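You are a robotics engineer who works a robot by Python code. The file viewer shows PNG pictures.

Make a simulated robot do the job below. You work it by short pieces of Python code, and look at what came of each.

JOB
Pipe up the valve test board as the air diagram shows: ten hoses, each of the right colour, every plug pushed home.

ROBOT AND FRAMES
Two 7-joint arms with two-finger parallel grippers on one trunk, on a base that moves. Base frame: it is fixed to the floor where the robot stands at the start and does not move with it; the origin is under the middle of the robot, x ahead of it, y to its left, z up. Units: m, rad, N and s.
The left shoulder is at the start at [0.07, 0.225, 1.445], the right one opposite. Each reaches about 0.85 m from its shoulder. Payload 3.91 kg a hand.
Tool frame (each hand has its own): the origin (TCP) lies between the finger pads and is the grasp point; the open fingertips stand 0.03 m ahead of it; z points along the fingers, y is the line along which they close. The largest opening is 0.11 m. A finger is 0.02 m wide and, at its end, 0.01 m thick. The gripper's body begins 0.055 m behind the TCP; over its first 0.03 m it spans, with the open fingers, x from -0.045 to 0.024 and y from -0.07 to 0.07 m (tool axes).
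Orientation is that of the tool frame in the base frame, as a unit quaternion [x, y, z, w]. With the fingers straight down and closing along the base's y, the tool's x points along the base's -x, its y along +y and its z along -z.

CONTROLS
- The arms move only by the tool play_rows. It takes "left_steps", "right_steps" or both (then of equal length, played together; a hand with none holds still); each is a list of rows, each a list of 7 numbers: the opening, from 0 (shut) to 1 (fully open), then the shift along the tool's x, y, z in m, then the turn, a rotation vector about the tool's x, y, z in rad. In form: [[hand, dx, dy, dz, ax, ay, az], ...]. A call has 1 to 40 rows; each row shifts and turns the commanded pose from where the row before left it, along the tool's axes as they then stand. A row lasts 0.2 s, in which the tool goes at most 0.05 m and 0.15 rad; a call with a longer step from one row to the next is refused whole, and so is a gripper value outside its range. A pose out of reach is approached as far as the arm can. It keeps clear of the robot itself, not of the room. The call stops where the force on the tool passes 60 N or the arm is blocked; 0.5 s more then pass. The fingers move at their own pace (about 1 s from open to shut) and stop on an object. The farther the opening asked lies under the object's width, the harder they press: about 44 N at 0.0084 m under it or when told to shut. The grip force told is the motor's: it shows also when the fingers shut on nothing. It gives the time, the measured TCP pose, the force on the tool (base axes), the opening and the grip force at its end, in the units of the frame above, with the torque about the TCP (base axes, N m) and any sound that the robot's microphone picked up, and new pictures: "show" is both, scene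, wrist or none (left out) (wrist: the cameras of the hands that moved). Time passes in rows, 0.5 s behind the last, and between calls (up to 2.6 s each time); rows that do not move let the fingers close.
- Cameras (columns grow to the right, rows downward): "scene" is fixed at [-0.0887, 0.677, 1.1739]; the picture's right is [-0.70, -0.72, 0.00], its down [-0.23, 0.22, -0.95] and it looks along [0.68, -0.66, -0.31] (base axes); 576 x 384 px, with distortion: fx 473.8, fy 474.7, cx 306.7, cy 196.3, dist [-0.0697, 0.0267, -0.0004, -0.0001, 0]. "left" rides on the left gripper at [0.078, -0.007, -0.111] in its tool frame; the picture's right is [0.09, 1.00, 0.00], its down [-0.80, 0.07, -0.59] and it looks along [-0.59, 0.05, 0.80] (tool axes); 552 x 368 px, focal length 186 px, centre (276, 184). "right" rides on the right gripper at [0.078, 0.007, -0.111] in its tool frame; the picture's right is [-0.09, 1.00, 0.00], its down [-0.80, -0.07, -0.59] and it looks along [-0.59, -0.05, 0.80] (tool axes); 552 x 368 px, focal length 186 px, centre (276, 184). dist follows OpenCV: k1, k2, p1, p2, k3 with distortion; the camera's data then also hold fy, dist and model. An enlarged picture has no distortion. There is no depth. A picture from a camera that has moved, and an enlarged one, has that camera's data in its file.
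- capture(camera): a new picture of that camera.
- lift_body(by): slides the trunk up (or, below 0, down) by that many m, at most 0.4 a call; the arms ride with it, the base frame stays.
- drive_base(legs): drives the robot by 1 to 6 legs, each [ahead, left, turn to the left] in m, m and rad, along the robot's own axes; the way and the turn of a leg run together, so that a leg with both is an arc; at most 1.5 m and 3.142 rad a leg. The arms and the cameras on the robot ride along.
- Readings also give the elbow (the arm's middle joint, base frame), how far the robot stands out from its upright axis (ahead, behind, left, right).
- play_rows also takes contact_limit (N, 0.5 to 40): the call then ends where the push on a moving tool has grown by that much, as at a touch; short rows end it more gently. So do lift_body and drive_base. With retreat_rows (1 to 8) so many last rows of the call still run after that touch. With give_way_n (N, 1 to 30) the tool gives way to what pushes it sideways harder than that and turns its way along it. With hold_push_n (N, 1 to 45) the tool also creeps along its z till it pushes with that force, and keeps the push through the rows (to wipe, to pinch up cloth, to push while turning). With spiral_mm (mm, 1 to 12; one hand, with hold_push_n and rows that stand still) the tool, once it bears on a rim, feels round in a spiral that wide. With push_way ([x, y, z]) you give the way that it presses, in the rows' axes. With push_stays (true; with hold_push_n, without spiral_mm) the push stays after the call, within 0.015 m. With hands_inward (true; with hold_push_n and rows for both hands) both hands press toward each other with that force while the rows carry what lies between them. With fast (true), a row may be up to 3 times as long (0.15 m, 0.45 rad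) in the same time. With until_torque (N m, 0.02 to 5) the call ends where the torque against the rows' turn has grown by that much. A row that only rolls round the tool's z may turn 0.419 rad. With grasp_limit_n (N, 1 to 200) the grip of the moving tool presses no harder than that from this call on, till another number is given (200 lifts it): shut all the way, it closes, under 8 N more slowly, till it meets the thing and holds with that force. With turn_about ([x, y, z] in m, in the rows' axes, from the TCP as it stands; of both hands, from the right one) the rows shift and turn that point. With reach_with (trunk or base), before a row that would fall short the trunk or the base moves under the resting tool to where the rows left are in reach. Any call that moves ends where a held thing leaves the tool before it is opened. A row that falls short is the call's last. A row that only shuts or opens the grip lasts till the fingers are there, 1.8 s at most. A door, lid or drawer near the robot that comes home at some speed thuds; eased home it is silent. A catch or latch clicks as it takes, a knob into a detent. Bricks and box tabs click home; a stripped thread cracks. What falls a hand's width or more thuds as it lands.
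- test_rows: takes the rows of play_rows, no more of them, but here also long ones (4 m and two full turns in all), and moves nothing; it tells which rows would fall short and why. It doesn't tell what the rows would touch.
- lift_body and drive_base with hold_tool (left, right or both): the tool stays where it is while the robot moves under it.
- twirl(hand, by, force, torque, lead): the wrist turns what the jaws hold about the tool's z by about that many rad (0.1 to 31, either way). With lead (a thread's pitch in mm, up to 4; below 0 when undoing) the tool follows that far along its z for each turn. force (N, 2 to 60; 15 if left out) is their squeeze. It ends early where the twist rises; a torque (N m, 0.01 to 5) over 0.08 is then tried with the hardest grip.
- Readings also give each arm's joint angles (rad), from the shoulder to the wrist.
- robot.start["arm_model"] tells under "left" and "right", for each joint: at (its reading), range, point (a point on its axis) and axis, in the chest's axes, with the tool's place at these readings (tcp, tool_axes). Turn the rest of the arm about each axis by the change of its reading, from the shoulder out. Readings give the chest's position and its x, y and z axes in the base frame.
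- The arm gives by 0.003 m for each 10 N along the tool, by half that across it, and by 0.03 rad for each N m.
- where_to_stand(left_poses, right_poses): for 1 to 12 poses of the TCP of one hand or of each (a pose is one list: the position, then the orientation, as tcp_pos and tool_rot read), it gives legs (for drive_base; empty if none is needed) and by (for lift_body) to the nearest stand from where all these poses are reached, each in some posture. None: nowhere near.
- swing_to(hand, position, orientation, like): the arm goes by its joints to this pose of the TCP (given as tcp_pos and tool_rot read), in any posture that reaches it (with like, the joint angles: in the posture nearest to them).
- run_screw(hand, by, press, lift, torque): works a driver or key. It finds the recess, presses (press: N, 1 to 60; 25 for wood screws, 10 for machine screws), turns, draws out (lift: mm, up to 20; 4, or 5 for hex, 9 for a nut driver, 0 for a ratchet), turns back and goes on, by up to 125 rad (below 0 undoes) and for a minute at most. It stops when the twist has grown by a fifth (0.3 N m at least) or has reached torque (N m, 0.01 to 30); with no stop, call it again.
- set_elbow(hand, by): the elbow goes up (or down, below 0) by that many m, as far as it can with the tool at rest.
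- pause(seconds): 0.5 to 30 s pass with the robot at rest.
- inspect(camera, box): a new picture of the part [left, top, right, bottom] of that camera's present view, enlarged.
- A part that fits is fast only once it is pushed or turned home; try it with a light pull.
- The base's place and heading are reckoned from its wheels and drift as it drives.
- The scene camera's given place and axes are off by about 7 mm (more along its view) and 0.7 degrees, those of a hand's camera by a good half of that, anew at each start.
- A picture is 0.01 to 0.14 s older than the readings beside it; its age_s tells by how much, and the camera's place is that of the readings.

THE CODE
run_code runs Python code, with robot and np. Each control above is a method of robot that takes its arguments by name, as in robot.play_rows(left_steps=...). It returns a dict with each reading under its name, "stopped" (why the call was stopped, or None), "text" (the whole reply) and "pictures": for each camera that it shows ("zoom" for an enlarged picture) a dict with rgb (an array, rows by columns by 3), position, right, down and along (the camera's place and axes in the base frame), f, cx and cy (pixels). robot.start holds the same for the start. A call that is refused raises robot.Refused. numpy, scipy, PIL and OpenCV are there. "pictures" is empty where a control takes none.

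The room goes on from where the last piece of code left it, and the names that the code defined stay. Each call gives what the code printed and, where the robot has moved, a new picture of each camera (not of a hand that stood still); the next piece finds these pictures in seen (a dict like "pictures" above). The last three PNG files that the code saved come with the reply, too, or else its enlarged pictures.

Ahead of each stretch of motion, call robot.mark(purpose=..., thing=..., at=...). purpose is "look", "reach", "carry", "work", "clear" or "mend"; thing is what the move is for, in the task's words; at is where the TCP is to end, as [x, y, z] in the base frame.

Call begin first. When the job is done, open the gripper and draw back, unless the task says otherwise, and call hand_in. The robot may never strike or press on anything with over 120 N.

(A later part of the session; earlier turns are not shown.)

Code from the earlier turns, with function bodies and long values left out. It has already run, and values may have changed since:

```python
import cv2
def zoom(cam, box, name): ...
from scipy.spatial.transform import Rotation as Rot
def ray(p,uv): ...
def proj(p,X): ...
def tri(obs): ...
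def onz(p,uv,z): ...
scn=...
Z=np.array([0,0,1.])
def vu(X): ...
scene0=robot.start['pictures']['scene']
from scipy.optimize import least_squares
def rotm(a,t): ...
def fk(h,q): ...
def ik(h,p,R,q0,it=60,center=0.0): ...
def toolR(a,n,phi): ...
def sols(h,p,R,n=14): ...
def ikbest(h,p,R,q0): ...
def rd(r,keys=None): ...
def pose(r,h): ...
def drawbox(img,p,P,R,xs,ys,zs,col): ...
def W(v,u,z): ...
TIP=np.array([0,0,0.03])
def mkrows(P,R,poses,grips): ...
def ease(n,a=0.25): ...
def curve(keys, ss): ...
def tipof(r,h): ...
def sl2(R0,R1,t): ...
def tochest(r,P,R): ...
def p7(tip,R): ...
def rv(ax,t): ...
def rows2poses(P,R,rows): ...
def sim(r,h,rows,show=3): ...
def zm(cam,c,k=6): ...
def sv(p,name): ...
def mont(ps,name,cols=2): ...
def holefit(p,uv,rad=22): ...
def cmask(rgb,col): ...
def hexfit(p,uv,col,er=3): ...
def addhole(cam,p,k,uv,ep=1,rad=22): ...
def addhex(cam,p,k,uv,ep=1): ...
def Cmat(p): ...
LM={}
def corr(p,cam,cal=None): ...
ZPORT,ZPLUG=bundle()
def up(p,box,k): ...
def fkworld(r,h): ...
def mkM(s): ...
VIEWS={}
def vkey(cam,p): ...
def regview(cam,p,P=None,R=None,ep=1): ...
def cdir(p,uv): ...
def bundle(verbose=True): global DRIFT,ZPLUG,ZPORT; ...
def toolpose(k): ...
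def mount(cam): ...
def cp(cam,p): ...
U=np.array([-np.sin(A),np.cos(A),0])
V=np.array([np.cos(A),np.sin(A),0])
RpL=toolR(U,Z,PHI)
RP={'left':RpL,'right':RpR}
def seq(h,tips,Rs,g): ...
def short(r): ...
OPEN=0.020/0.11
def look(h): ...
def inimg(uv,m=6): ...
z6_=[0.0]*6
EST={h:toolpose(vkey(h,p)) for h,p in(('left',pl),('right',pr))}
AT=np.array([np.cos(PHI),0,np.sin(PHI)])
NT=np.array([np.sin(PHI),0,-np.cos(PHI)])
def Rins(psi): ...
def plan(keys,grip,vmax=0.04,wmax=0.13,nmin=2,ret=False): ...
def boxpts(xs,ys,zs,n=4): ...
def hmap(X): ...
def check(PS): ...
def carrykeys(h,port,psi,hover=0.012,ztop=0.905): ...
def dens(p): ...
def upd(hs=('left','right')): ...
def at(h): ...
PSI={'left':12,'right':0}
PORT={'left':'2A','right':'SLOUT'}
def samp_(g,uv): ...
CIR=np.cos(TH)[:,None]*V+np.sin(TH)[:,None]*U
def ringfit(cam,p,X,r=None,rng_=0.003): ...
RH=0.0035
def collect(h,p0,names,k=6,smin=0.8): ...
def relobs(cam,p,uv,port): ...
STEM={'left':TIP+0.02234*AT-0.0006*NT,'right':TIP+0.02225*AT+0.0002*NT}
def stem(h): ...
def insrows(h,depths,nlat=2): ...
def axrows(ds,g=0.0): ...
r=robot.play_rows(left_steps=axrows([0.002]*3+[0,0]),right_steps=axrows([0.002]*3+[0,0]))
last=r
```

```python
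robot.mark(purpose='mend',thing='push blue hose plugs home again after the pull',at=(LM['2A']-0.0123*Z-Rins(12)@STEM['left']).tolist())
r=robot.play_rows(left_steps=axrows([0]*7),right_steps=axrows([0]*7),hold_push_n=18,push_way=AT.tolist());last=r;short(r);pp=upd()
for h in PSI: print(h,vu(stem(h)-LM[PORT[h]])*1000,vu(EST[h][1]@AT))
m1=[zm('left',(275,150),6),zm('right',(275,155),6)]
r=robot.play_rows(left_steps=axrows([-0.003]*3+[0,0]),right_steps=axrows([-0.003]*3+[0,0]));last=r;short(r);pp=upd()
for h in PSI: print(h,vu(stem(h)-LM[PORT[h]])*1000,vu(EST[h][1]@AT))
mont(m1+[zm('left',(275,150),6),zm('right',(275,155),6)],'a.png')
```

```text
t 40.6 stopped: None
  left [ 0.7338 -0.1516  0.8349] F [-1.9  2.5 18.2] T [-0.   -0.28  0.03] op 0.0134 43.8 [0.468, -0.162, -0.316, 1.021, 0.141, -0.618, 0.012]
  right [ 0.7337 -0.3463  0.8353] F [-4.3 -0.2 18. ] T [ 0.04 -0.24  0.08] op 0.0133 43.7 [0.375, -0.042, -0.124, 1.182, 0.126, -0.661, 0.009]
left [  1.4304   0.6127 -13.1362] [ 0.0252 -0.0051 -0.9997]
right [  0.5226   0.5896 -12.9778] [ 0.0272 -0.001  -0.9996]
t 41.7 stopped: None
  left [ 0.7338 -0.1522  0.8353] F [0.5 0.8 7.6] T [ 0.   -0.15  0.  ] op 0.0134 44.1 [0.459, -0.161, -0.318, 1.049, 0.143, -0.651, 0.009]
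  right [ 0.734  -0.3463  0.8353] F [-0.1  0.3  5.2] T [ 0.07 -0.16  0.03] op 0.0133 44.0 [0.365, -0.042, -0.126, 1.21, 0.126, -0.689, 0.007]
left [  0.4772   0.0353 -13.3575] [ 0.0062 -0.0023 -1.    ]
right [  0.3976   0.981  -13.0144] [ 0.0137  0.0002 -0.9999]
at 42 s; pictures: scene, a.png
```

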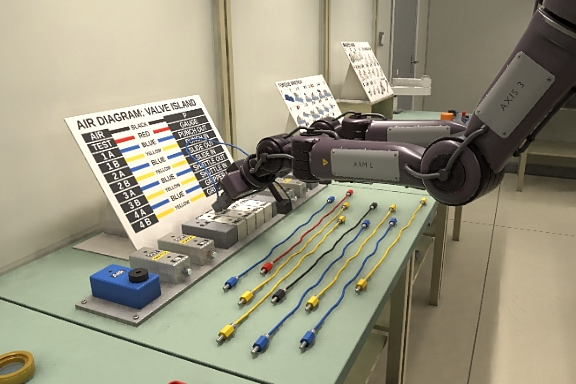

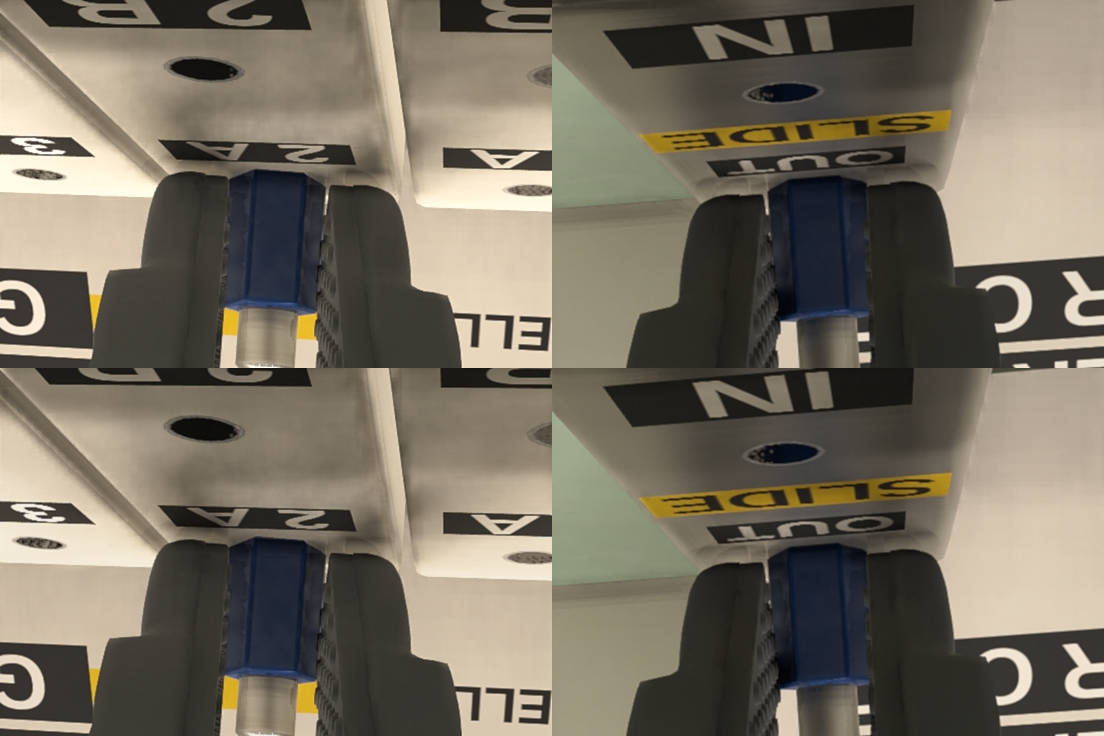

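```python
def transitkeys(h,plug,dz=0.017,ztop=0.885):
    P,R=EST[h];t0_=P+R@TIP;a=vu(t0_);b=vu(LM[plug]+Z*dz);R1=RP[h];t1=vu(t0_-0.04*R[:,2]+0.004*Z);ks=[(0.14,W(*t1),R)]
    for s,fv,fu,z,fr in[(0.45,0.55,0.35,ztop,0.42),(0.8,0.95,0.92,0.5*(ztop+b[2])-0.005,0.92),(0.92,1,1,b[2]+0.012,1),(1,1,1,b[2],1)]:
        ks.append((s,W(t1[0]+(b[0]-t1[0])*fv,t1[1]+(b[1]-t1[1])*fu,z),sl2(R,R1,fr)))
    return ks
def transit(nL,nR,unload,dz=0.017,ztop=0.885):
    rows,PS=plan({'left':transitkeys('left',nL,dz,ztop),'right':transitkeys('right',nR,dz,ztop)},{'left':OPEN,'right':OPEN},wmax=0.145,ret=True)
    for h in unload: rows[h+'_steps']=axrows(unload[h])+[[OPEN]+z6_]+rows[h+'_steps']
    print(len(rows['left_steps']));check(PS);t=robot.test_rows(**rows)['text'];print(t)
    return rows,PS,t.startswith('every')
rows,PS,ok=transit('b2L','b2R',{'left':[-0.003,-0.0025],'right':[-0.002,-0.002]})
```

```text
29
left body clear mm [47, 51, 57, 64, 82, 94, 112, 130, 140, 148, 152, 157, 156, 149, 141, 129, 114, 98, 80, 96, 84, 75, 70, 66, 64, 63]
right body clear mm [46, 51, 66, 74, 81, 92, 110, 127, 141, 147, 152, 156, 158, 149, 137, 130, 115, 98, 81, 66, 84, 75, 70, 66, 64, 63]
hands apart mm [84, 84, 84, 86, 89, 93, 99, 109, 121, 126, 123, 115, 107, 100, 95, 90, 84, 76, 65, 62, 61, 56, 56, 56, 56, 56]
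every row is in reach
at 42 s; pictures: scene
```

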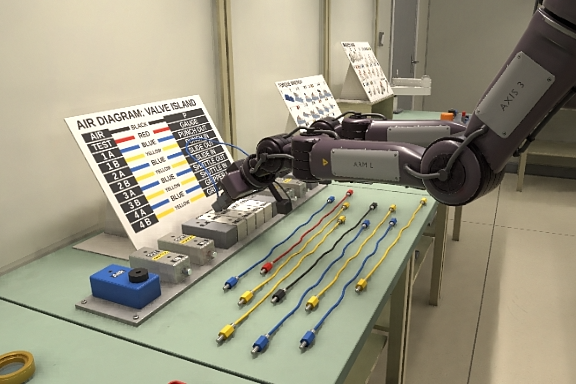

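```python
def backrows(g): return [[g,float(-d*AT[0]*0.15),0.0,float(-d),0.0,0.0,0.0] for d in (0.005,0.012,0.018)]
def release(unload):
    P,R=EST['left'];robot.mark(purpose='clear',thing='let go of the seated plugs',at=(P-0.035*R[:,2]).tolist())
    return robot.play_rows(**{h+'_steps':axrows(unload[h])+[[OPEN]+z6_]+backrows(OPEN) for h in unload})
r=release({'left':[-0.003,-0.0025],'right':[-0.002,-0.002]});last=r;short(r);pp=upd()
mont([zm('left',proj(cp('left',pp['left']),LM['2A']+0.01*Z)[0],6),zm('right',proj(cp('right',pp['right']),LM['SLOUT']+0.01*Z)[0],6),zm('scene',(225,180),3)],'a.png')
```

```text
t 44.4 stopped: None
  left [ 0.7098 -0.1475  0.8598] F [ 0.6 -0.3  0.5] T [0.02 0.02 0.  ] op 0.0205 0.0 [0.358, -0.133, -0.342, 1.269, 0.169, -0.771, -0.016]
  right [ 0.7089 -0.3461  0.8604] F [-0.   0.4  0.5] T [ 0.01 -0.03 -0.01] op 0.0203 0.1 [0.278, -0.03, -0.145, 1.403, 0.154, -0.808, -0.012]
at 44 s; pictures: scene, right, left, a.png
```

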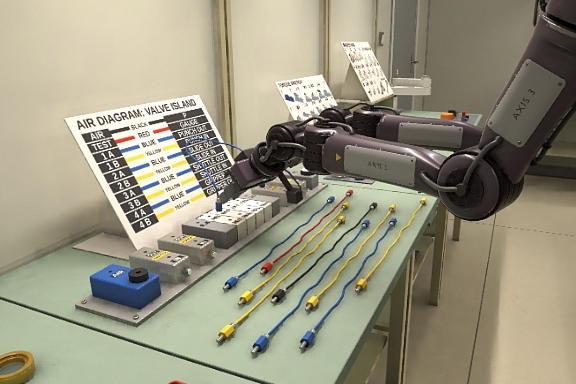

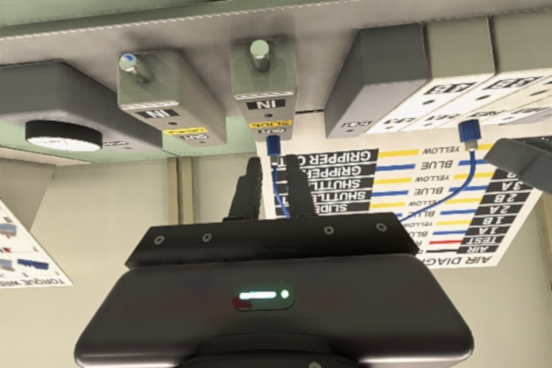

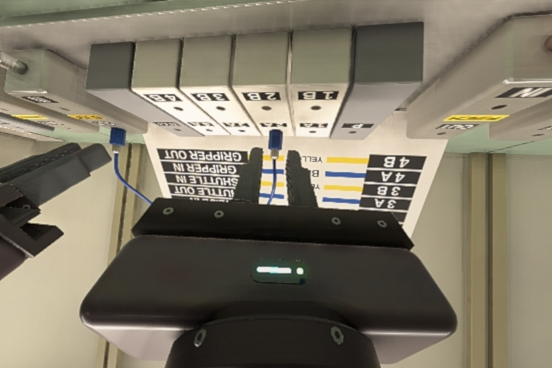

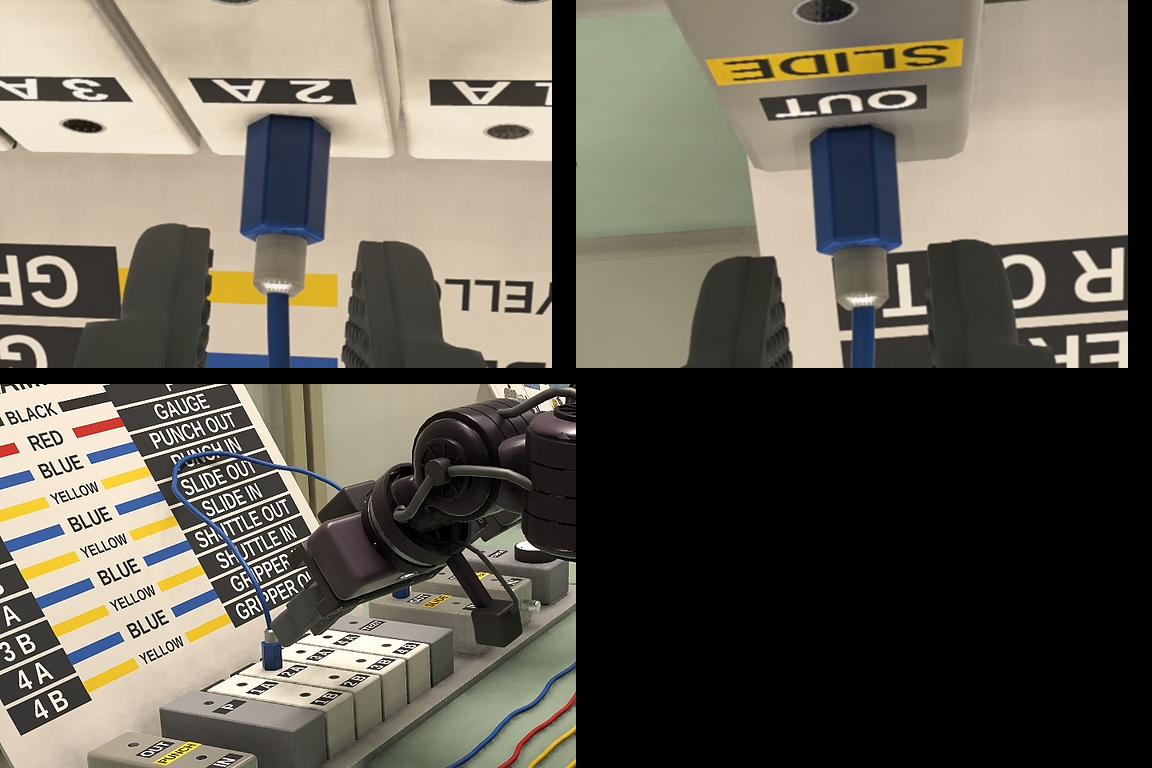

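```python
def transitkeys(h,plug,dz=0.017,ztop=0.885):
    P,R=EST[h];a=vu(P+R@TIP);b=vu(LM[plug]+Z*dz);R1=RP[h];ks=[]
    for s,fv,fu,z,fr in[(0.35,0.55,0.28,ztop,0.35),(0.75,0.95,0.88,0.5*(ztop+b[2])-0.003,0.86),(0.9,1,1,b[2]+0.012,1),(1,1,1,b[2],1)]:
        ks.append((s,W(a[0]+(b[0]-a[0])*fv,a[1]+(b[1]-a[1])*fu,z),sl2(R,R1,fr)))
    return ks
def transit(nL,nR,dz=0.017,ztop=0.885,g=None):
    g=g or OPEN
    rows,PS=plan({'left':transitkeys('left',nL,dz,ztop),'right':transitkeys('right',nR,dz,ztop)},{'left':g,'right':g},wmax=0.145,ret=True)
    print(len(rows['left_steps']));check(PS);t=robot.test_rows(**rows)['text'];print(t)
    return rows,PS,t.startswith('every')
def seeplugs(nL,nR):
    out={};ims=[]
    for h,n in(('left',nL),('right',nR)):
        uv=proj(cp(h,pp[h]),LM[n])[0];p=zm(h,uv,6);c=cp(h,p);q,hull=hexfit(p,proj(c,LM[n])[0],n[0],er=4)
        X=onz(c,q,ZPLUG);out[h]=X;im=p['rgb'].copy();cv2.polylines(im,[hull],True,(0,255,0));ims.append(im)
        print(h,n,'plug',vu(X),'vs map',(vu(X-LM[n])*1000).round(1),'from tip',((vu(X)-at(h))*1000).round(1))
    mont(ims,'a.png');return out
rows,PS,ok=transit('b2L','b2R')
if ok:
    robot.mark(purpose='reach',thing='both plugs of the second blue hose',at=(LM['b2L']-RpL@TIP).tolist())
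    r=robot.play_rows(**rows);last=r;short(r);pp=upd();PL=seeplugs('b2L','b2R')
```

```text
23
left body clear mm [84, 91, 99, 114, 129, 139, 146, 154, 157, 158, 152, 144, 133, 119, 104, 113, 100, 86, 75, 69, 66, 64, 63]
right body clear mm [85, 92, 101, 113, 127, 142, 147, 150, 153, 155, 152, 145, 134, 120, 105, 88, 73, 86, 75, 70, 66, 64, 63]
hands apart mm [91, 93, 96, 101, 108, 117, 124, 124, 119, 111, 105, 101, 97, 91, 84, 74, 70, 66, 56, 56, 56, 56, 56]
every row is in reach
t 49.2 stopped: None
  left [0.5757 0.0525 0.8051] F [-0.4 -0.4  0.3] T [0.02 0.   0.01] op 0.0205 0.0 [0.651, 0.164, -0.696, 1.026, -0.449, -1.836, -0.684]
  right [ 0.5809 -0.4278  0.8031] F [0.5 1.3 1.2] T [ 0.03 -0.01 -0.02] op 0.0203 0.0 [0.644, 0.213, -0.674, 1.04, -0.482, -1.798, -0.684]
left b2L plug [0.5766 0.0526 0.7878] vs map [-0.9  0.5 -0. ] from tip [  1.3   0.3 -17.8]
right b2R plug [ 0.5799 -0.4278  0.7878] vs map [-0.7 -0.1 -0.1] from tip [ -0.9  -0.3 -16. ]
at 49 s; pictures: scene, right, left, a.png
```

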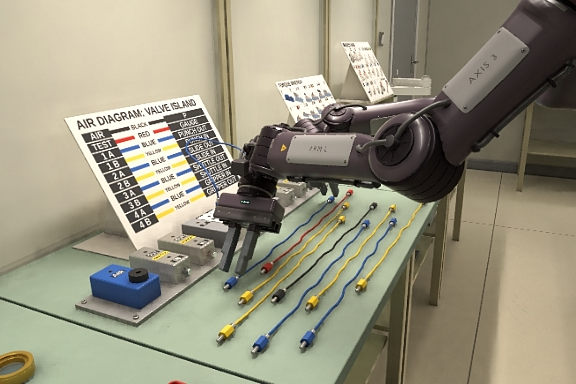

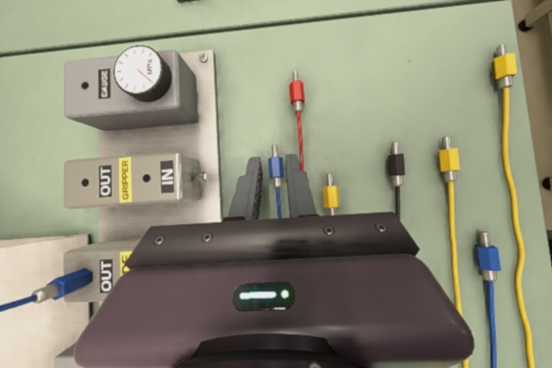

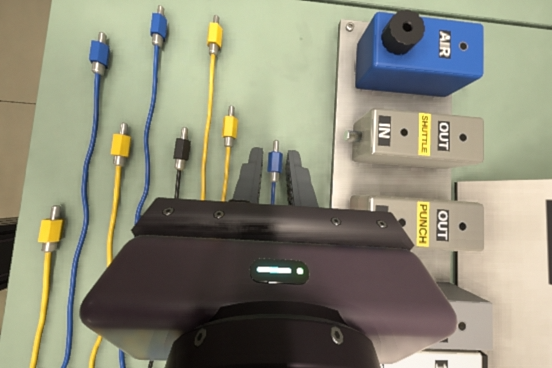

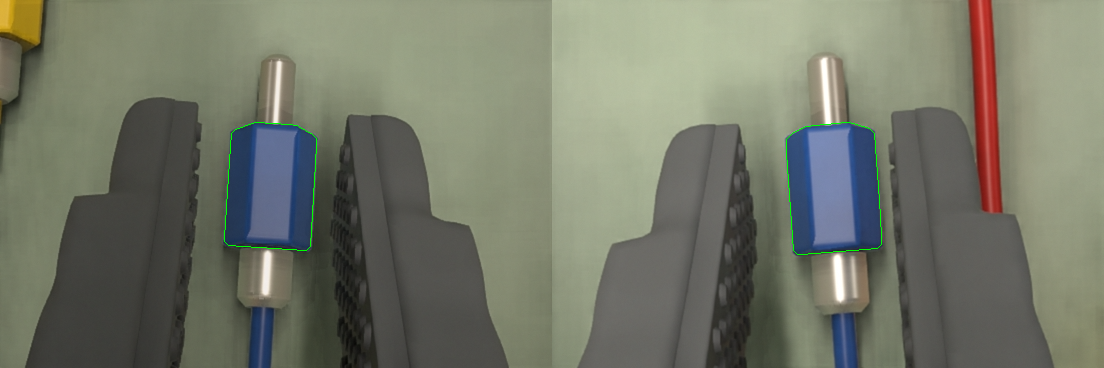

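```python
def pnp(h,obs):
    if not obs: return
    k=vkey(h,obs[0][1]);v=VIEWS[k];mp,mr=mount(h);ds=np.array([cdir(o[1],o[3]) for o in obs]);X=np.array([LM[o[2]] for o in obs]);sg=np.array([o[4] for o in obs])
    def res(d):
        R=Rot.from_rotvec(d[3:]).as_matrix()@v['R'];Xc=((X-v['P']-d[:3])@R-mp)@mr;dist=np.linalg.norm(Xc,axis=1)
        return np.r_[((Xc/dist[:,None]-ds)/np.hypot(sg,0.00008/dist)[:,None]).ravel(),d/np.array([.0006]*3+[.0012]*3)]
    s=least_squares(res,np.zeros(6),loss='soft_l1',f_scale=2,x_scale=0.001);v['d']=s.x;EST[h]=toolpose(k)
    print(h,'pnp',[o[2] for o in obs],(s.x*1000).round(1),'cost',round(s.cost,1))
USED={'2A','SLOUT'}
def locate(names):
    cs=[]
    for h in names:
        g,c=collect(h,pp[h],[n for n in names[h] if n not in USED]);cs+=c;pnp(h,g)
    if cs: mont(cs,'b.png',8)
PICKPORTS={'left':['AIR','SHOUT','SHIN'],'right':['GAUGE','GROUT','GRIN']}
locate(PICKPORTS);PL=seeplugs('b2L','b2R')
def grasp(PL,off={'left':0,'right':0}):
    rows={}
    for h in PL:
        t0_=EST[h][0]+EST[h][1]@TIP;c=PL[h]+off[h]*V-0.0002*(RP[h]@AT)-0.0003*Z;tips=[]
        for w,fz in[(0.8,0.2),(1,0.55),(1,0.85),(1,1),(1,1)]:
            p=t0_*(1-w)+c*w;p[2]=t0_[2]*(1-fz)+c[2]*fz;tips.append(p)
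        rows[h+'_steps']=seq(h,tips,RP[h],OPEN)+[[0.0]+z6_]
    return robot.play_rows(**rows)
def inhand(col):
    ims=[];out={}
    for h in('left','right'):
        p=zm(h,(275,160),6);c=cp(h,p);P,R=EST[h];q,hull=hexfit(p,proj(c,P+R@TIP)[0],col,er=4)
        o,d=ray(c,q);o=R.T@(o-P)-TIP;d=R.T@d;x=o-d*(o@NT)/(d@NT)
        n=(ZPLUG-(P+R@TIP)[2]);print(h,'hex centre in hand a,y',(np.array([x@AT,x[1]])*1000).round(2),'n by height',round(n*1000,2))
        im=p['rgb'].copy();cv2.polylines(im,[hull],True,(0,255,0));ims.append(im);out[h]=(x@AT,x[1],n)
    mont(ims,'a.png');return out
r=grasp(PL);last=r;short(r);pp=upd();locate(PICKPORTS);IH=inhand('b')
```

```text
left pnp ['AIR', 'SHOUT', 'SHIN'] [ 1.1  0.   0.9  0.2 -0.4 -0. ] cost 2.8
right pnp ['GAUGE', 'GROUT', 'GRIN'] [ 0.3 -0.1  0.5 -0.  -0.3 -0. ] cost 0.6
left b2L plug [0.5777 0.0523 0.7878] vs map [ 0.2  0.3 -0. ] from tip [  1.3   0.5 -18.8]
right b2R plug [ 0.5802 -0.4281  0.7878] vs map [-0.4 -0.4 -0.1] from tip [ -0.9  -0.3 -16.5]
t 51.1 stopped: None
  left [0.5771 0.0519 0.7875] F [ 0.6 -1.  -0.6] T [ 0.01 -0.03  0.  ] op 0.0136 44.3 [0.663, 0.157, -0.737, 0.963, -0.433, -1.773, -0.665]
  right [ 0.5804 -0.4263  0.7854] F [-0.1 -0.1  1.1] T [0.03 0.01 0.04] op 0.0134 44.0 [0.661, 0.201, -0.712, 0.967, -0.466, -1.751, -0.675]
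left pnp ['AIR', 'SHOUT', 'SHIN'] [-0.2 -0.  -0.4 -0.2  0.2  0.1] cost 0.3
right pnp ['GAUGE', 'GROUT', 'GRIN'] [ 0.7  0.2  1.1 -0.  -0.5  0.2] cost 2.3
left hex centre in hand a,y [0.66 0.05] n by height -0.12
right hex centre in hand a,y [ 0.77 -0.04] n by height 0.51
at 51 s; pictures: scene, right, left, b.png, a.png
```

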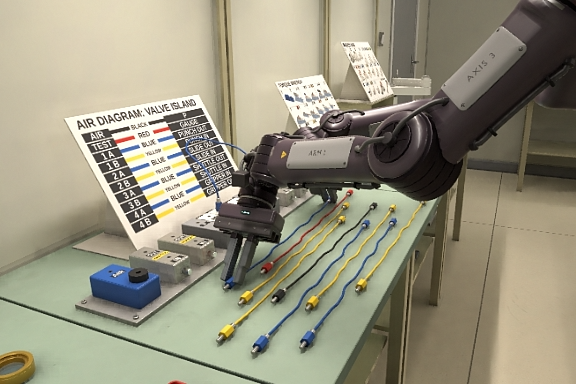

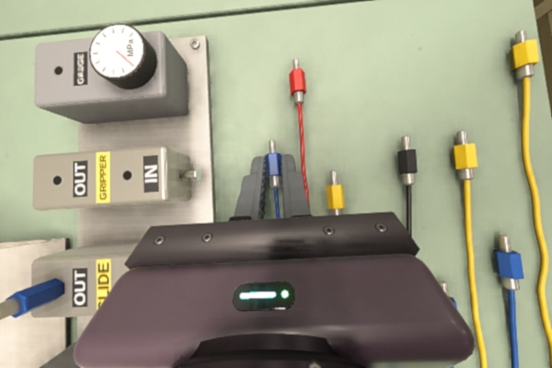

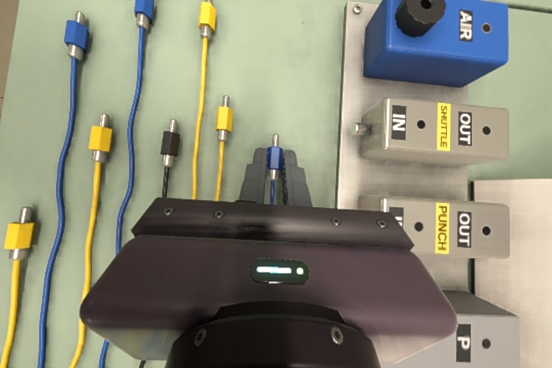

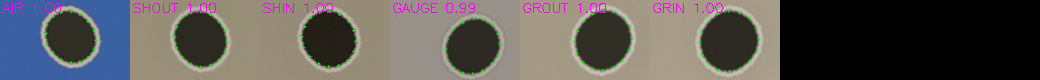

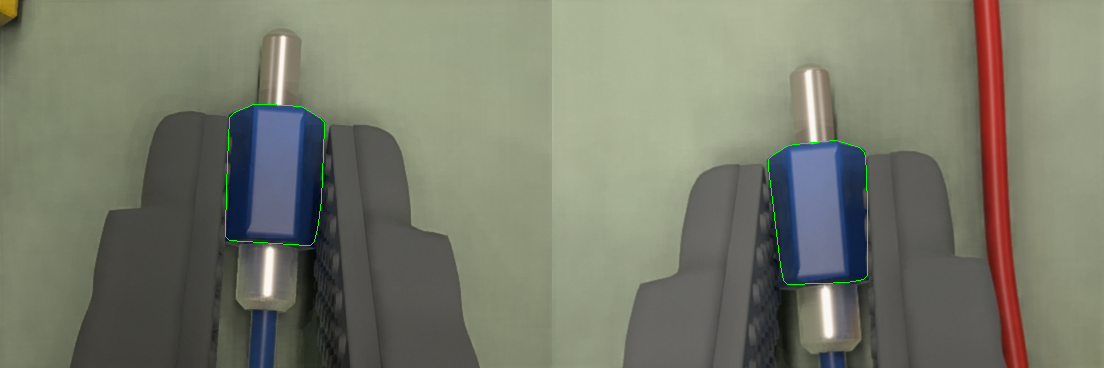

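```python
def carrykeys(h,vap=0.768,zap=0.962,hover=0.008,full=False):
    P,R=EST[h];a=at(h);b=vu(LM[PORT[h]]);R1=Rins(PSI[h]);Rt=rv(U,np.radians(5))@R1;ks=[]
    for s,fv,fu,z,fr in[(0.14,0.0,0.06,a[2]+0.04,0.04),(0.45,0.18,0.45,0.915,0.45),(0.75,0.58,0.83,zap,0.85),(1,1,1,zap,1)]:
        ks.append((s,W(a[0]+(vap-a[0])*fv,a[1]+(b[1]-a[1])*fu,z),sl2(R,Rt,fr)))
    return ks
def carry(**k):
    rows,PS=plan({h:carrykeys(h,**k) for h in('left','right')},{'left':0,'right':0},wmax=0.14,ret=True)
    print(len(rows['left_steps']));check(PS);t=robot.test_rows(**rows)['text'];print(t)
    return rows,PS,t.startswith('every')
def lower(hover=0.007):
    keys={}
    for h in PSI:
        b=vu(LM[PORT[h]]);R1=Rins(PSI[h])
        keys[h]=[(0.7,W(b[0]+0.004,b[1],0.885),R1),(1,W(b[0],b[1],b[2]+0.0227+hover),R1)]
    rows,PS=plan(keys,{'left':0,'right':0},vmax=0.025,ret=True)
    print(len(rows['left_steps']));check(PS);t=robot.test_rows(**rows)['text'];print(t)
    return rows,PS,t.startswith('every')
PORT={'left':'PUOUT','right':'1A'};PSI={'left':32,'right':-26}
rows,PS,ok=carry()
P1={h:[(LM[PORT[h]]+0.01*Z-Rins(PSI[h])@TIP,Rins(PSI[h]))] for h in PSI};check(P1)
```

```text
22
left body clear mm [50, 57, 67, 80, 99, 123, 119, 143, 164, 180, 191, 198, 203, 204, 198, 191, 187, 184, 181, 178, 176, 175]
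right body clear mm [48, 56, 66, 79, 98, 93, 119, 143, 161, 180, 191, 200, 204, 205, 199, 193, 187, 184, 182, 179, 177, 176]
hands apart mm [56, 56, 55, 52, 57, 72, 84, 95, 106, 121, 138, 144, 144, 127, 112, 98, 84, 75, 68, 64, 62, 61]
left hand would fall short: row 15 (row 15: the arm would meet the robot's body; short by 0.008 m and 0.07 rad; another posture of the arm reaches the last pose; with reach_with the robot looks for a place from which the rows are in reach)
right hand would fall short: row 15 (row 15: the arm would meet the robot's body; short by 0.023 m and 0.14 rad; another posture of the arm reaches the last pose; with reach_with the robot looks for a place from which the rows are in reach)
left body clear mm [46]
right body clear mm [46]
hands apart mm [61]
at 51 s; pictures: scene
```

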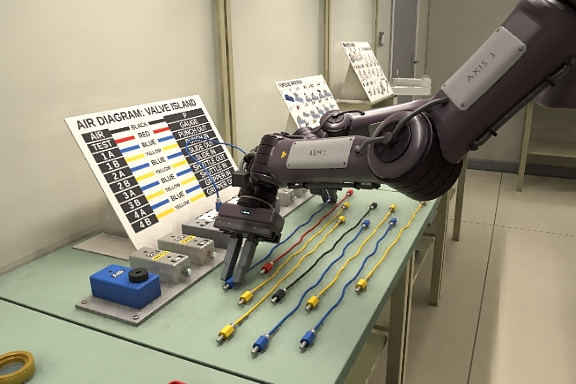

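```python
PROF=[(0.14,0.0,0.06,None,0.04),(0.45,0.18,0.45,0.915,0.45),(0.75,0.58,0.83,0.962,0.85),(1,1,1,0.962,1)]
def carrykeys(h,vap=0.768,prof=None):
    P,R=EST[h];a=at(h);b=vu(LM[PORT[h]]);R1=Rins(PSI[h]);Rt=rv(U,np.radians(5))@R1;ks=[]
    for s,fv,fu,z,fr in prof or PROF:
        ks.append((s,W(a[0]+(vap-a[0])*fv,a[1]+(b[1]-a[1])*fu,z or a[2]+0.04),sl2(R,Rt,fr)))
    return ks
sim(last,'right',rows['right_steps'],3)
for prof in [[(0.14,0.0,0.06,None,0.04),(0.45,0.25,0.42,0.915,0.45),(0.75,0.70,0.75,0.962,0.85),(1,1,1,0.962,1)]]:
    rows,PS,ok=carry(prof=prof)
```

```text
1 [ 0.67  0.19 -0.71  0.95 -0.46 -1.74 -0.68] 0.0
   4 [ 0.65  0.18 -0.63  1.06 -0.47 -1.83 -0.68] 0.0
   7 [ 0.58  0.09 -0.4   1.26 -0.4  -1.88 -0.65] 0.0
   10 [ 0.57 -0.05 -0.27  1.36 -0.27 -1.82 -0.55] 0.0
   13 [ 0.58 -0.17 -0.22  1.37 -0.14 -1.62 -0.41] 0.0
   16 [ 0.58 -0.27 -0.19  1.29 -0.03 -1.31 -0.28] 0.0
   19 [ 0.7  -0.33 -0.14  1.06  0.01 -1.07 -0.23] 0.0
   22 [ 0.76 -0.35 -0.1   0.93  0.01 -0.95 -0.2 ] 0.0
22
left body clear mm [50, 57, 67, 80, 99, 123, 119, 143, 159, 176, 188, 194, 199, 198, 196, 190, 187, 184, 181, 178, 176, 175]
right body clear mm [48, 56, 66, 79, 98, 93, 119, 138, 159, 177, 190, 198, 200, 199, 196, 190, 186, 184, 182, 179, 177, 176]
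hands apart mm [55, 55, 54, 51, 58, 75, 89, 102, 116, 132, 151, 161, 167, 154, 141, 125, 108, 92, 80, 70, 64, 61]
every row is in reach
at 51 s; pictures: scene
```

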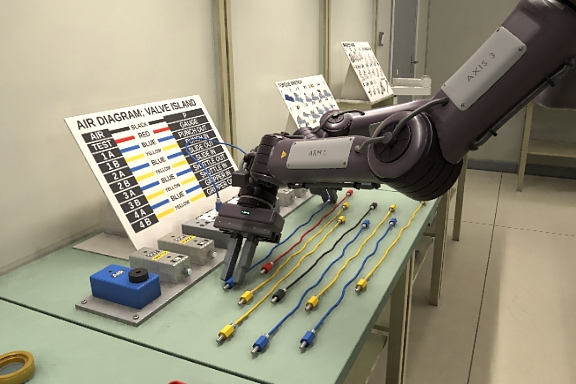

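```python
PROF=prof
def testfull(rows,PS):
    ex_={}
    for h in PS:
        P,R=PS[h][-1];R1=Rins(PSI[h]);ps=curve([(0,P+R@TIP,R),(1,LM[PORT[h]]-0.008*Z,R1)],np.linspace(0,1,7)[1:])
        ex_[h+'_steps']=rows[h+'_steps']+mkrows(P,R,ps,[0]*6)
    t=robot.test_rows(**ex_)['text'];print('full:',t);return t.startswith('every')
if testfull(rows,PS):
    robot.mark(purpose='carry',thing='blue hose to PUNCH OUT and 1A',at=(LM['PUOUT']+0.03*Z-Rins(PSI['left'])@TIP).tolist())
    r=robot.play_rows(**rows);last=r;short(r);pp=upd()
    sv(zm('scene',(190,170),2.5),'a.png')
```

```text
full: every row is in reach
t 56.9 stopped: None
  left [0.7686 0.0037 0.9612] F [-0.  -0.3  0.3] T [-0.04 -0.01  0.02] op 0.0136 43.9 [0.787, -0.29, 0.613, 1.148, -0.222, -1.278, -0.761]
  right [ 0.7675 -0.115   0.9627] F [ 0.5 -0.3  0. ] T [-0.    0.04 -0.03] op 0.0134 43.7 [0.761, -0.244, -0.241, 0.977, -0.176, -0.965, 0.084]
at 57 s; pictures: scene, right, left, a.png
```

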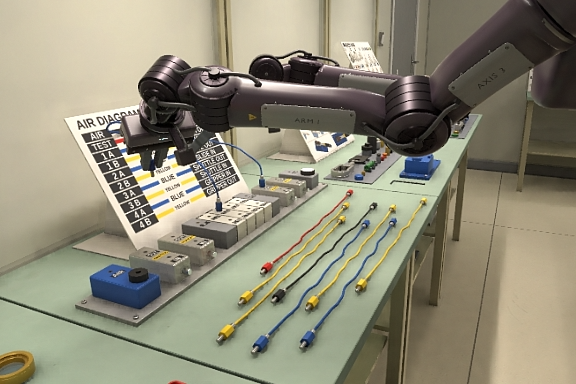

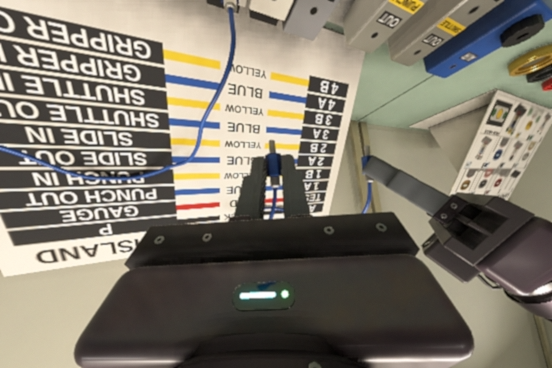

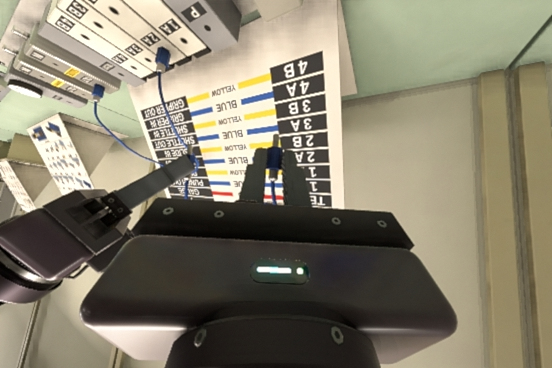

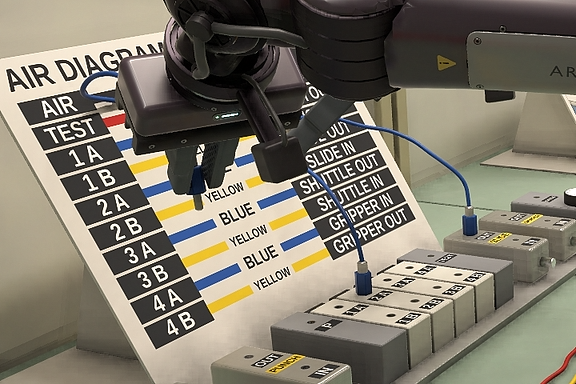

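```python
def near(h,k=6):
    c=cp(h,pp[h]);n=[x for x in scn if x not in USED];return sorted(n,key=lambda x:np.linalg.norm(LM[x]-LM[PORT[h]]))[:k]
def stemviews():
    global SV
    SV={};ims=[]
    for h in('left','right'):
        for cam in(h,'right' if h=='left' else 'left','scene'):
            c0=cp(cam,scene0 if cam=='scene' else pp[cam]);X=stem(h);uv=proj(c0,X)[0]
            if (X-c0['position'])@c0['along']<0.02 or not inimg(uv,2): ims.append(np.zeros((300,360,3),np.uint8));continue
            p=zm(cam,uv,6 if cam!='scene' else 12);c=cp(cam,p);SV[h,cam]=p
            sh=np.zeros(2)
            q,s,E=ringfit(cam,p,LM[PORT[h]],rng_=0.002)
            if s>0.8: sh=q-proj(c,LM[PORT[h]])[0]
            P,R=EST[h];ax=R@AT;w=np.cross(ax,X-c['position']);w/=np.linalg.norm(w);uv=proj(c,X)[0]+sh
            dist=(X-c['position'])@c['along'];k=14/(p['f']/dist/1000)
            M=np.array([[k,0,180-k*uv[0]],[0,k,150-k*uv[1]]]);im=cv2.warpAffine(p['rgb'],M,(360,300),flags=cv2.INTER_CUBIC)
            T=lambda Y:[tuple(np.round((u+sh)*k+M[:,2]).astype(int)) for u in proj(c,Y)]
            for sg in(-1,1):
                for a_ in(0.001,0.004,0.007,0.010): cv2.circle(im,T(X+sg*0.003*w-a_*ax)[0],1,(255,0,0),-1)
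            for u in T(X+0.0022*CIR[::4]): cv2.circle(im,u,1,(255,0,0),-1)
            for u in T(LM[PORT[h]]+RH*CIR[::4]): cv2.circle(im,u,1,(0,255,0),-1)
            cv2.putText(im,'%s stem / %s  %.2f'%(h,cam,s),(2,14),0,0.5,(255,0,255));ims.append(im)
        print(h,'stem-hole',(vu(stem(h)-LM[PORT[h]])*1000).round(1))
    mont(ims,'a.png',3)
def setstem(IH): 
    for h in IH: STEM[h]=TIP+(IH[h][0]+0.0219)*AT+(IH[h][2]-0.0004)*NT
rows,PS,ok=lower()
if ok:
    r=robot.play_rows(**rows);last=r;short(r);pp=upd();setstem(IH);locate({h:near(h) for h in PSI});stemviews()
```

```text
7
left body clear mm [166, 147, 126, 107, 88, 72, 65]
right body clear mm [167, 148, 127, 107, 88, 72, 65]
hands apart mm [61, 61, 61, 61, 61, 61, 61]
every row is in reach
t 59.4 stopped: None
  left [0.7334 0.0017 0.856 ] F [ 0.  -0.2  0.3] T [ 0.04 -0.01 -0.02] op 0.0136 43.7 [0.515, -0.073, 0.38, 1.091, -0.668, -0.85, -0.267]
  right [ 0.7337 -0.1153  0.8551] F [ 0.5  1.6 -0.3] T [-0.02 -0.01 -0.01] op 0.0134 43.4 [0.562, -0.188, -0.367, 0.962, -0.075, -0.674, 0.052]
left pnp ['PUOUT', 'PUIN', 'SHOUT', 'P', '1A', 'SHIN'] [-0.9  0.3 -0.5 -2.2 -0.6  0.5] cost 7.7
right pnp ['1A', 'P', '1B', '2B', '3A', '3B'] [ 0.2 -1.  -0.1  0.5  0.3 -1.1] cost 2.6
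left stem-hole [-1.8 -1.1  7. ]
right stem-hole [-1.1 -1.1  6.1]
at 59 s; pictures: scene, right, left, b.png, a.png
```

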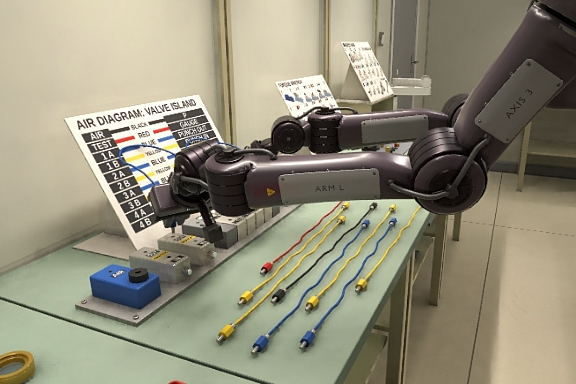

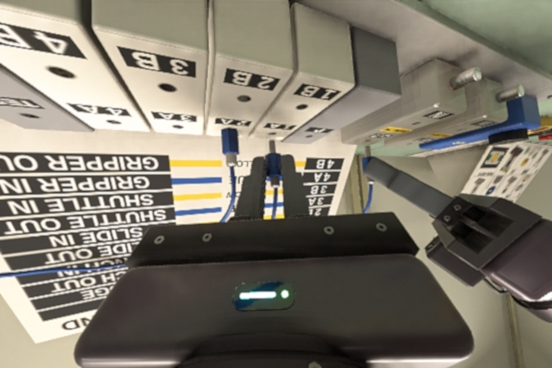

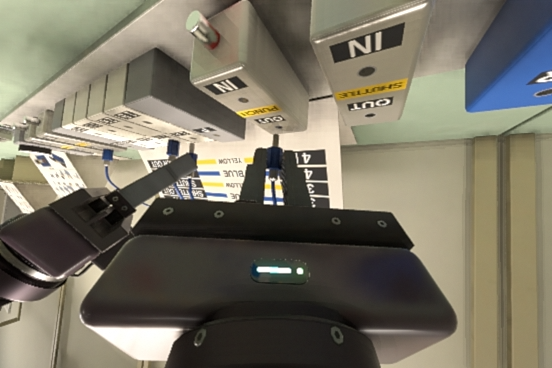

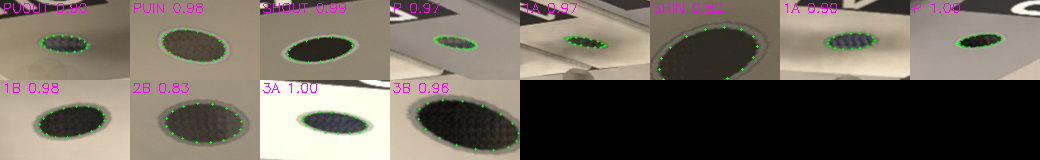

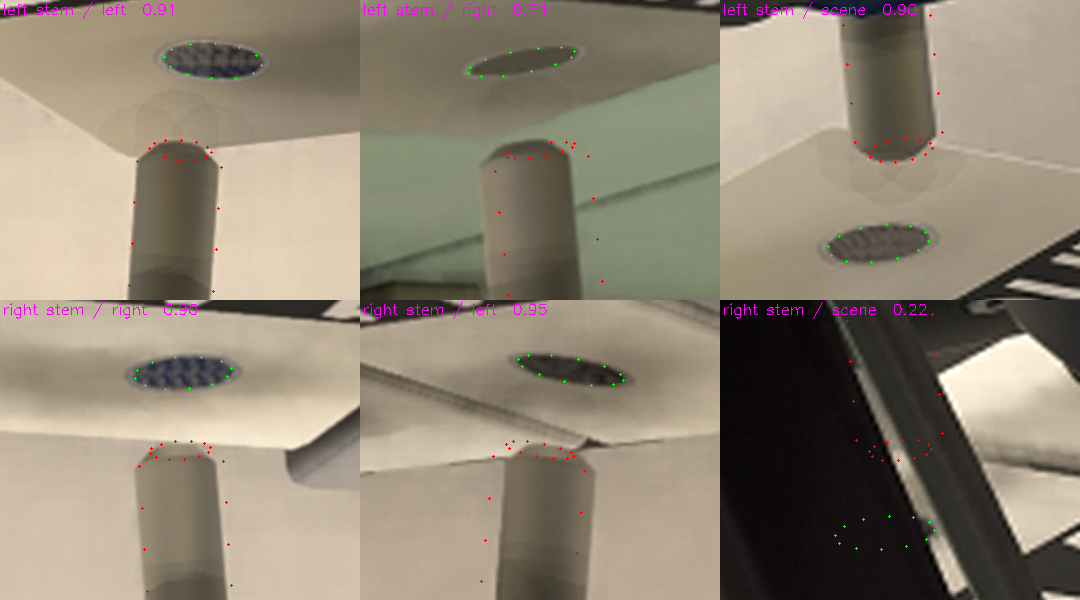

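```python
def stemedge(h,cam,p,X):
    c=cp(cam,p);P,R=EST[h];ax=R@AT;w=np.cross(ax,X-c['position']);w/=np.linalg.norm(w)
    q,s,E=ringfit(cam,p,LM[PORT[h]],rng_=0.002);sh=q-proj(c,LM[PORT[h]])[0] if s>0.62 else np.zeros(2)
    img=cv2.GaussianBlur(p['rgb'].astype(np.float32),(0,0),0.6);offs=np.arange(-0.0062,0.00621,0.00005);al=np.arange(0.0018,0.0085,0.0004)
    Y=X[None,None]-al[:,None,None]*ax+offs[None,:,None]*w;uv=proj(c,Y.reshape(-1,3)).reshape(len(al),len(offs),2)+sh
    I=np.stack([samp_(img[...,k],uv) for k in range(3)],-1);G=np.zeros(I.shape[:2]);G[:,4:-4]=np.linalg.norm(I[:,8:]-I[:,:-8],axis=2)
    g=np.tanh(G/45).mean(0);best=None
    for half in (58,59,60):
        a_,b_=g[:-2*half],g[2*half:];sc=np.sqrt(a_*b_);i=sc.argmax();k=np.nonzero((sc>sc[i]*0.9)&(abs(np.arange(len(sc))-i)<8))[0]
        if best is None or sc[i]>best[1]: best=(offs[k+half].mean(),sc[i])
    return w,best[0],best[1],s
def stemfit(skip=()):
    for h in('left','right'):
        P,R=EST[h];X=stem(h);B=np.stack([R[:,1],R@NT],1);Aa=[np.array([1/0.0005,0]),np.array([0,1/0.001])];bb=[0,0]
        for (hh,cam),p in SV.items():
            if hh!=h or (h,cam) in skip: continue
            w,o,sc,s=stemedge(h,cam,p,X);good=sc>0.2 and (s>0.62 or cam==h);sg=0.00012 if s>0.62 else 0.0003
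            print(' ',h,cam,'off %.2f sc %.2f ring %.2f'%(o*1000,sc,s),(w@B).round(2),good)
            if good: Aa.append(w@B/sg);bb.append(o/sg)
        d=np.linalg.lstsq(np.array(Aa),np.array(bb),rcond=None)[0];STEM[h]=STEM[h]+d[0]*np.array([0,1,0])+d[1]*NT
        x=STEM[h]-TIP;print(h,'in hand a,y,n',(np.array([x@AT,x[1],x@NT])*1000).round(2),'resid',(np.array(Aa)@d-np.array(bb)).round(1))
stemfit();stemviews()
```

```text
left left off 0.12 sc 1.00 ring 0.91 [-1.   -0.04] True
  left right off 1.50 sc 0.60 ring 0.74 [-0.14 -0.99] True
  left scene off -0.33 sc 0.97 ring 0.90 [-0.95  0.3 ] True
left in hand a,y,n [22.56 -0.1  -1.99] resid [-0.2 -1.5  0.2 -0.3 -0.2]
  right right off 0.40 sc 0.94 ring 0.90 [-1.    0.05] True
  right left off -0.83 sc 0.92 ring 0.95 [-0.18  0.98] True
  right scene off 0.95 sc 0.55 ring 0.22 [-0.18  0.98] False
right in hand a,y,n [22.67 -0.42 -0.79] resid [-0.8 -0.9 -0.2  0.1]
left stem-hole [-0.6 -2.   7. ]
right stem-hole [-0.1 -1.1  6.1]
at 59 s; pictures: a.png
```

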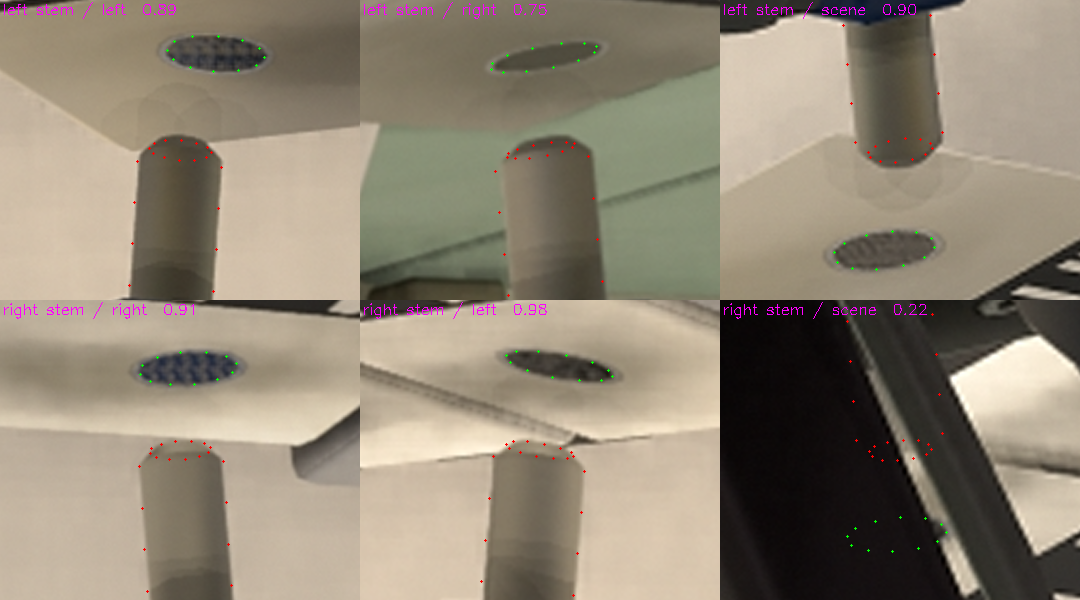

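```python
def feed():
    dep=[-0.0045,-0.0025,-0.001,0.0005,0.002,0.0035,0.005]
    h='left';robot.mark(purpose='work',thing='push plugs home in %s and %s'%(PORT['left'],PORT['right']),at=(LM[PORT[h]]-0.0125*Z-Rins(PSI[h])@STEM[h]).tolist())
    return robot.play_rows(left_steps=insrows('left',dep),right_steps=insrows('right',dep),contact_limit=6)
def depths():
    d={h:vu(stem(h)-LM[PORT[h]])*1000 for h in PSI};print('stem-hole',{h:d[h].round(1) for h in d});return {h:-d[h][2] for h in d}
def own(): return [zm('left',(275,150),6),zm('right',(275,155),6)]
def push(n=8): return robot.play_rows(left_steps=axrows([0]*n),right_steps=axrows([0]*n),hold_push_n=18,push_way=AT.tolist())
def insert():
    global last,pp
    last=feed();short(last);pp=upd();d=depths();m=own()
    if min(d.values())>2.5:
        last=push();short(last);pp=upd();d=depths();m+=own()
    mont(m,'a.png')
insert()
```

```text
t 61.1 stopped: None
  left [0.7346 0.0039 0.8458] F [-0.8 -0.3  2.6] T [-0.11 -0.04 -0.02] op 0.0136 43.9 [0.529, -0.056, 0.377, 1.037, -0.663, -0.822, -0.288]
  right [ 0.7343 -0.1144  0.8465] F [-1.8  0.7  2.1] T [0.03 0.02 0.01] op 0.0134 43.2 [0.565, -0.192, -0.367, 0.925, -0.073, -0.634, 0.051]
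stem-hole {'left': array([ 1. , -0.3, -3.1]), 'right': array([ 0.9,  0.7, -2.2])}
at 61 s; pictures: scene, right, left, a.png
```

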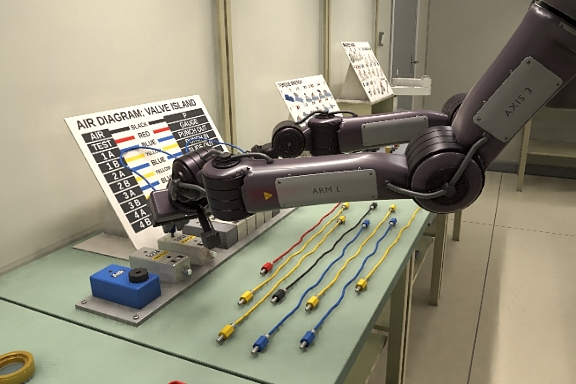

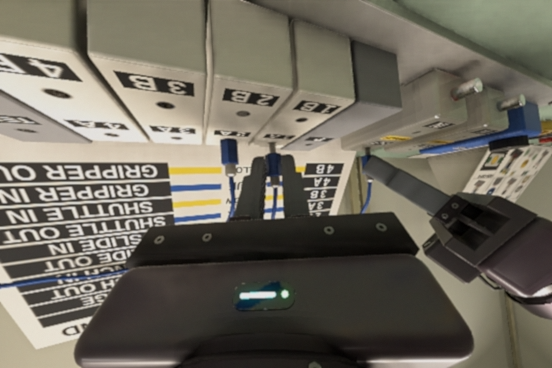

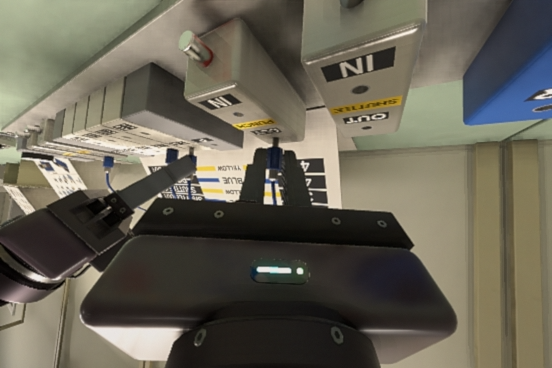

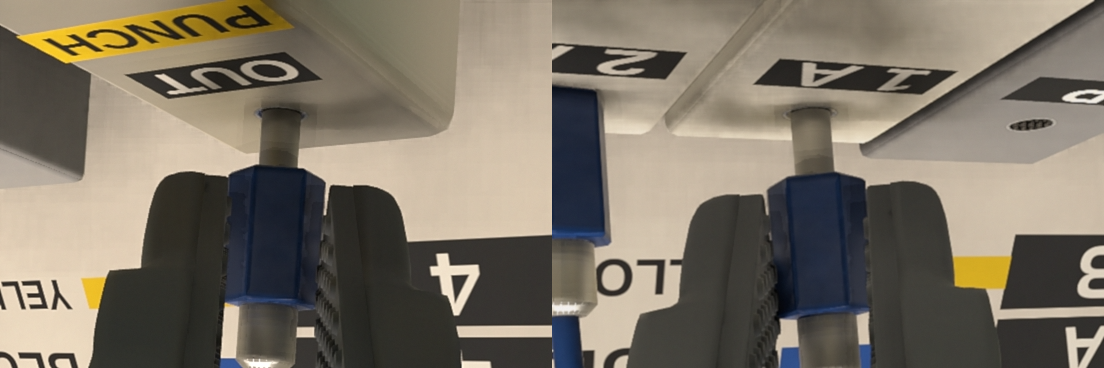

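```python
last=push();short(last);pp=upd();d=depths();mont(own(),'a.png')
```

```text
t 63.1 stopped: None
  left [0.7334 0.0044 0.8356] F [-6.5  0.3 17.6] T [-0.25 -0.12 -0.08] op 0.0136 44.0 [0.541, -0.04, 0.375, 0.965, -0.651, -0.756, -0.321]
  right [ 0.7339 -0.1142  0.8361] F [-2.  -2.7 15.4] T [ 0.09 -0.18 -0.05] op 0.0134 44.7 [0.585, -0.199, -0.365, 0.845, -0.066, -0.557, 0.047]
  heard : snap, snap
stem-hole {'left': array([  0.9,  -0.6, -12.5]), 'right': array([  1.1,   1.6, -12.6])}
at 63 s; pictures: scene, right, left, a.png
```

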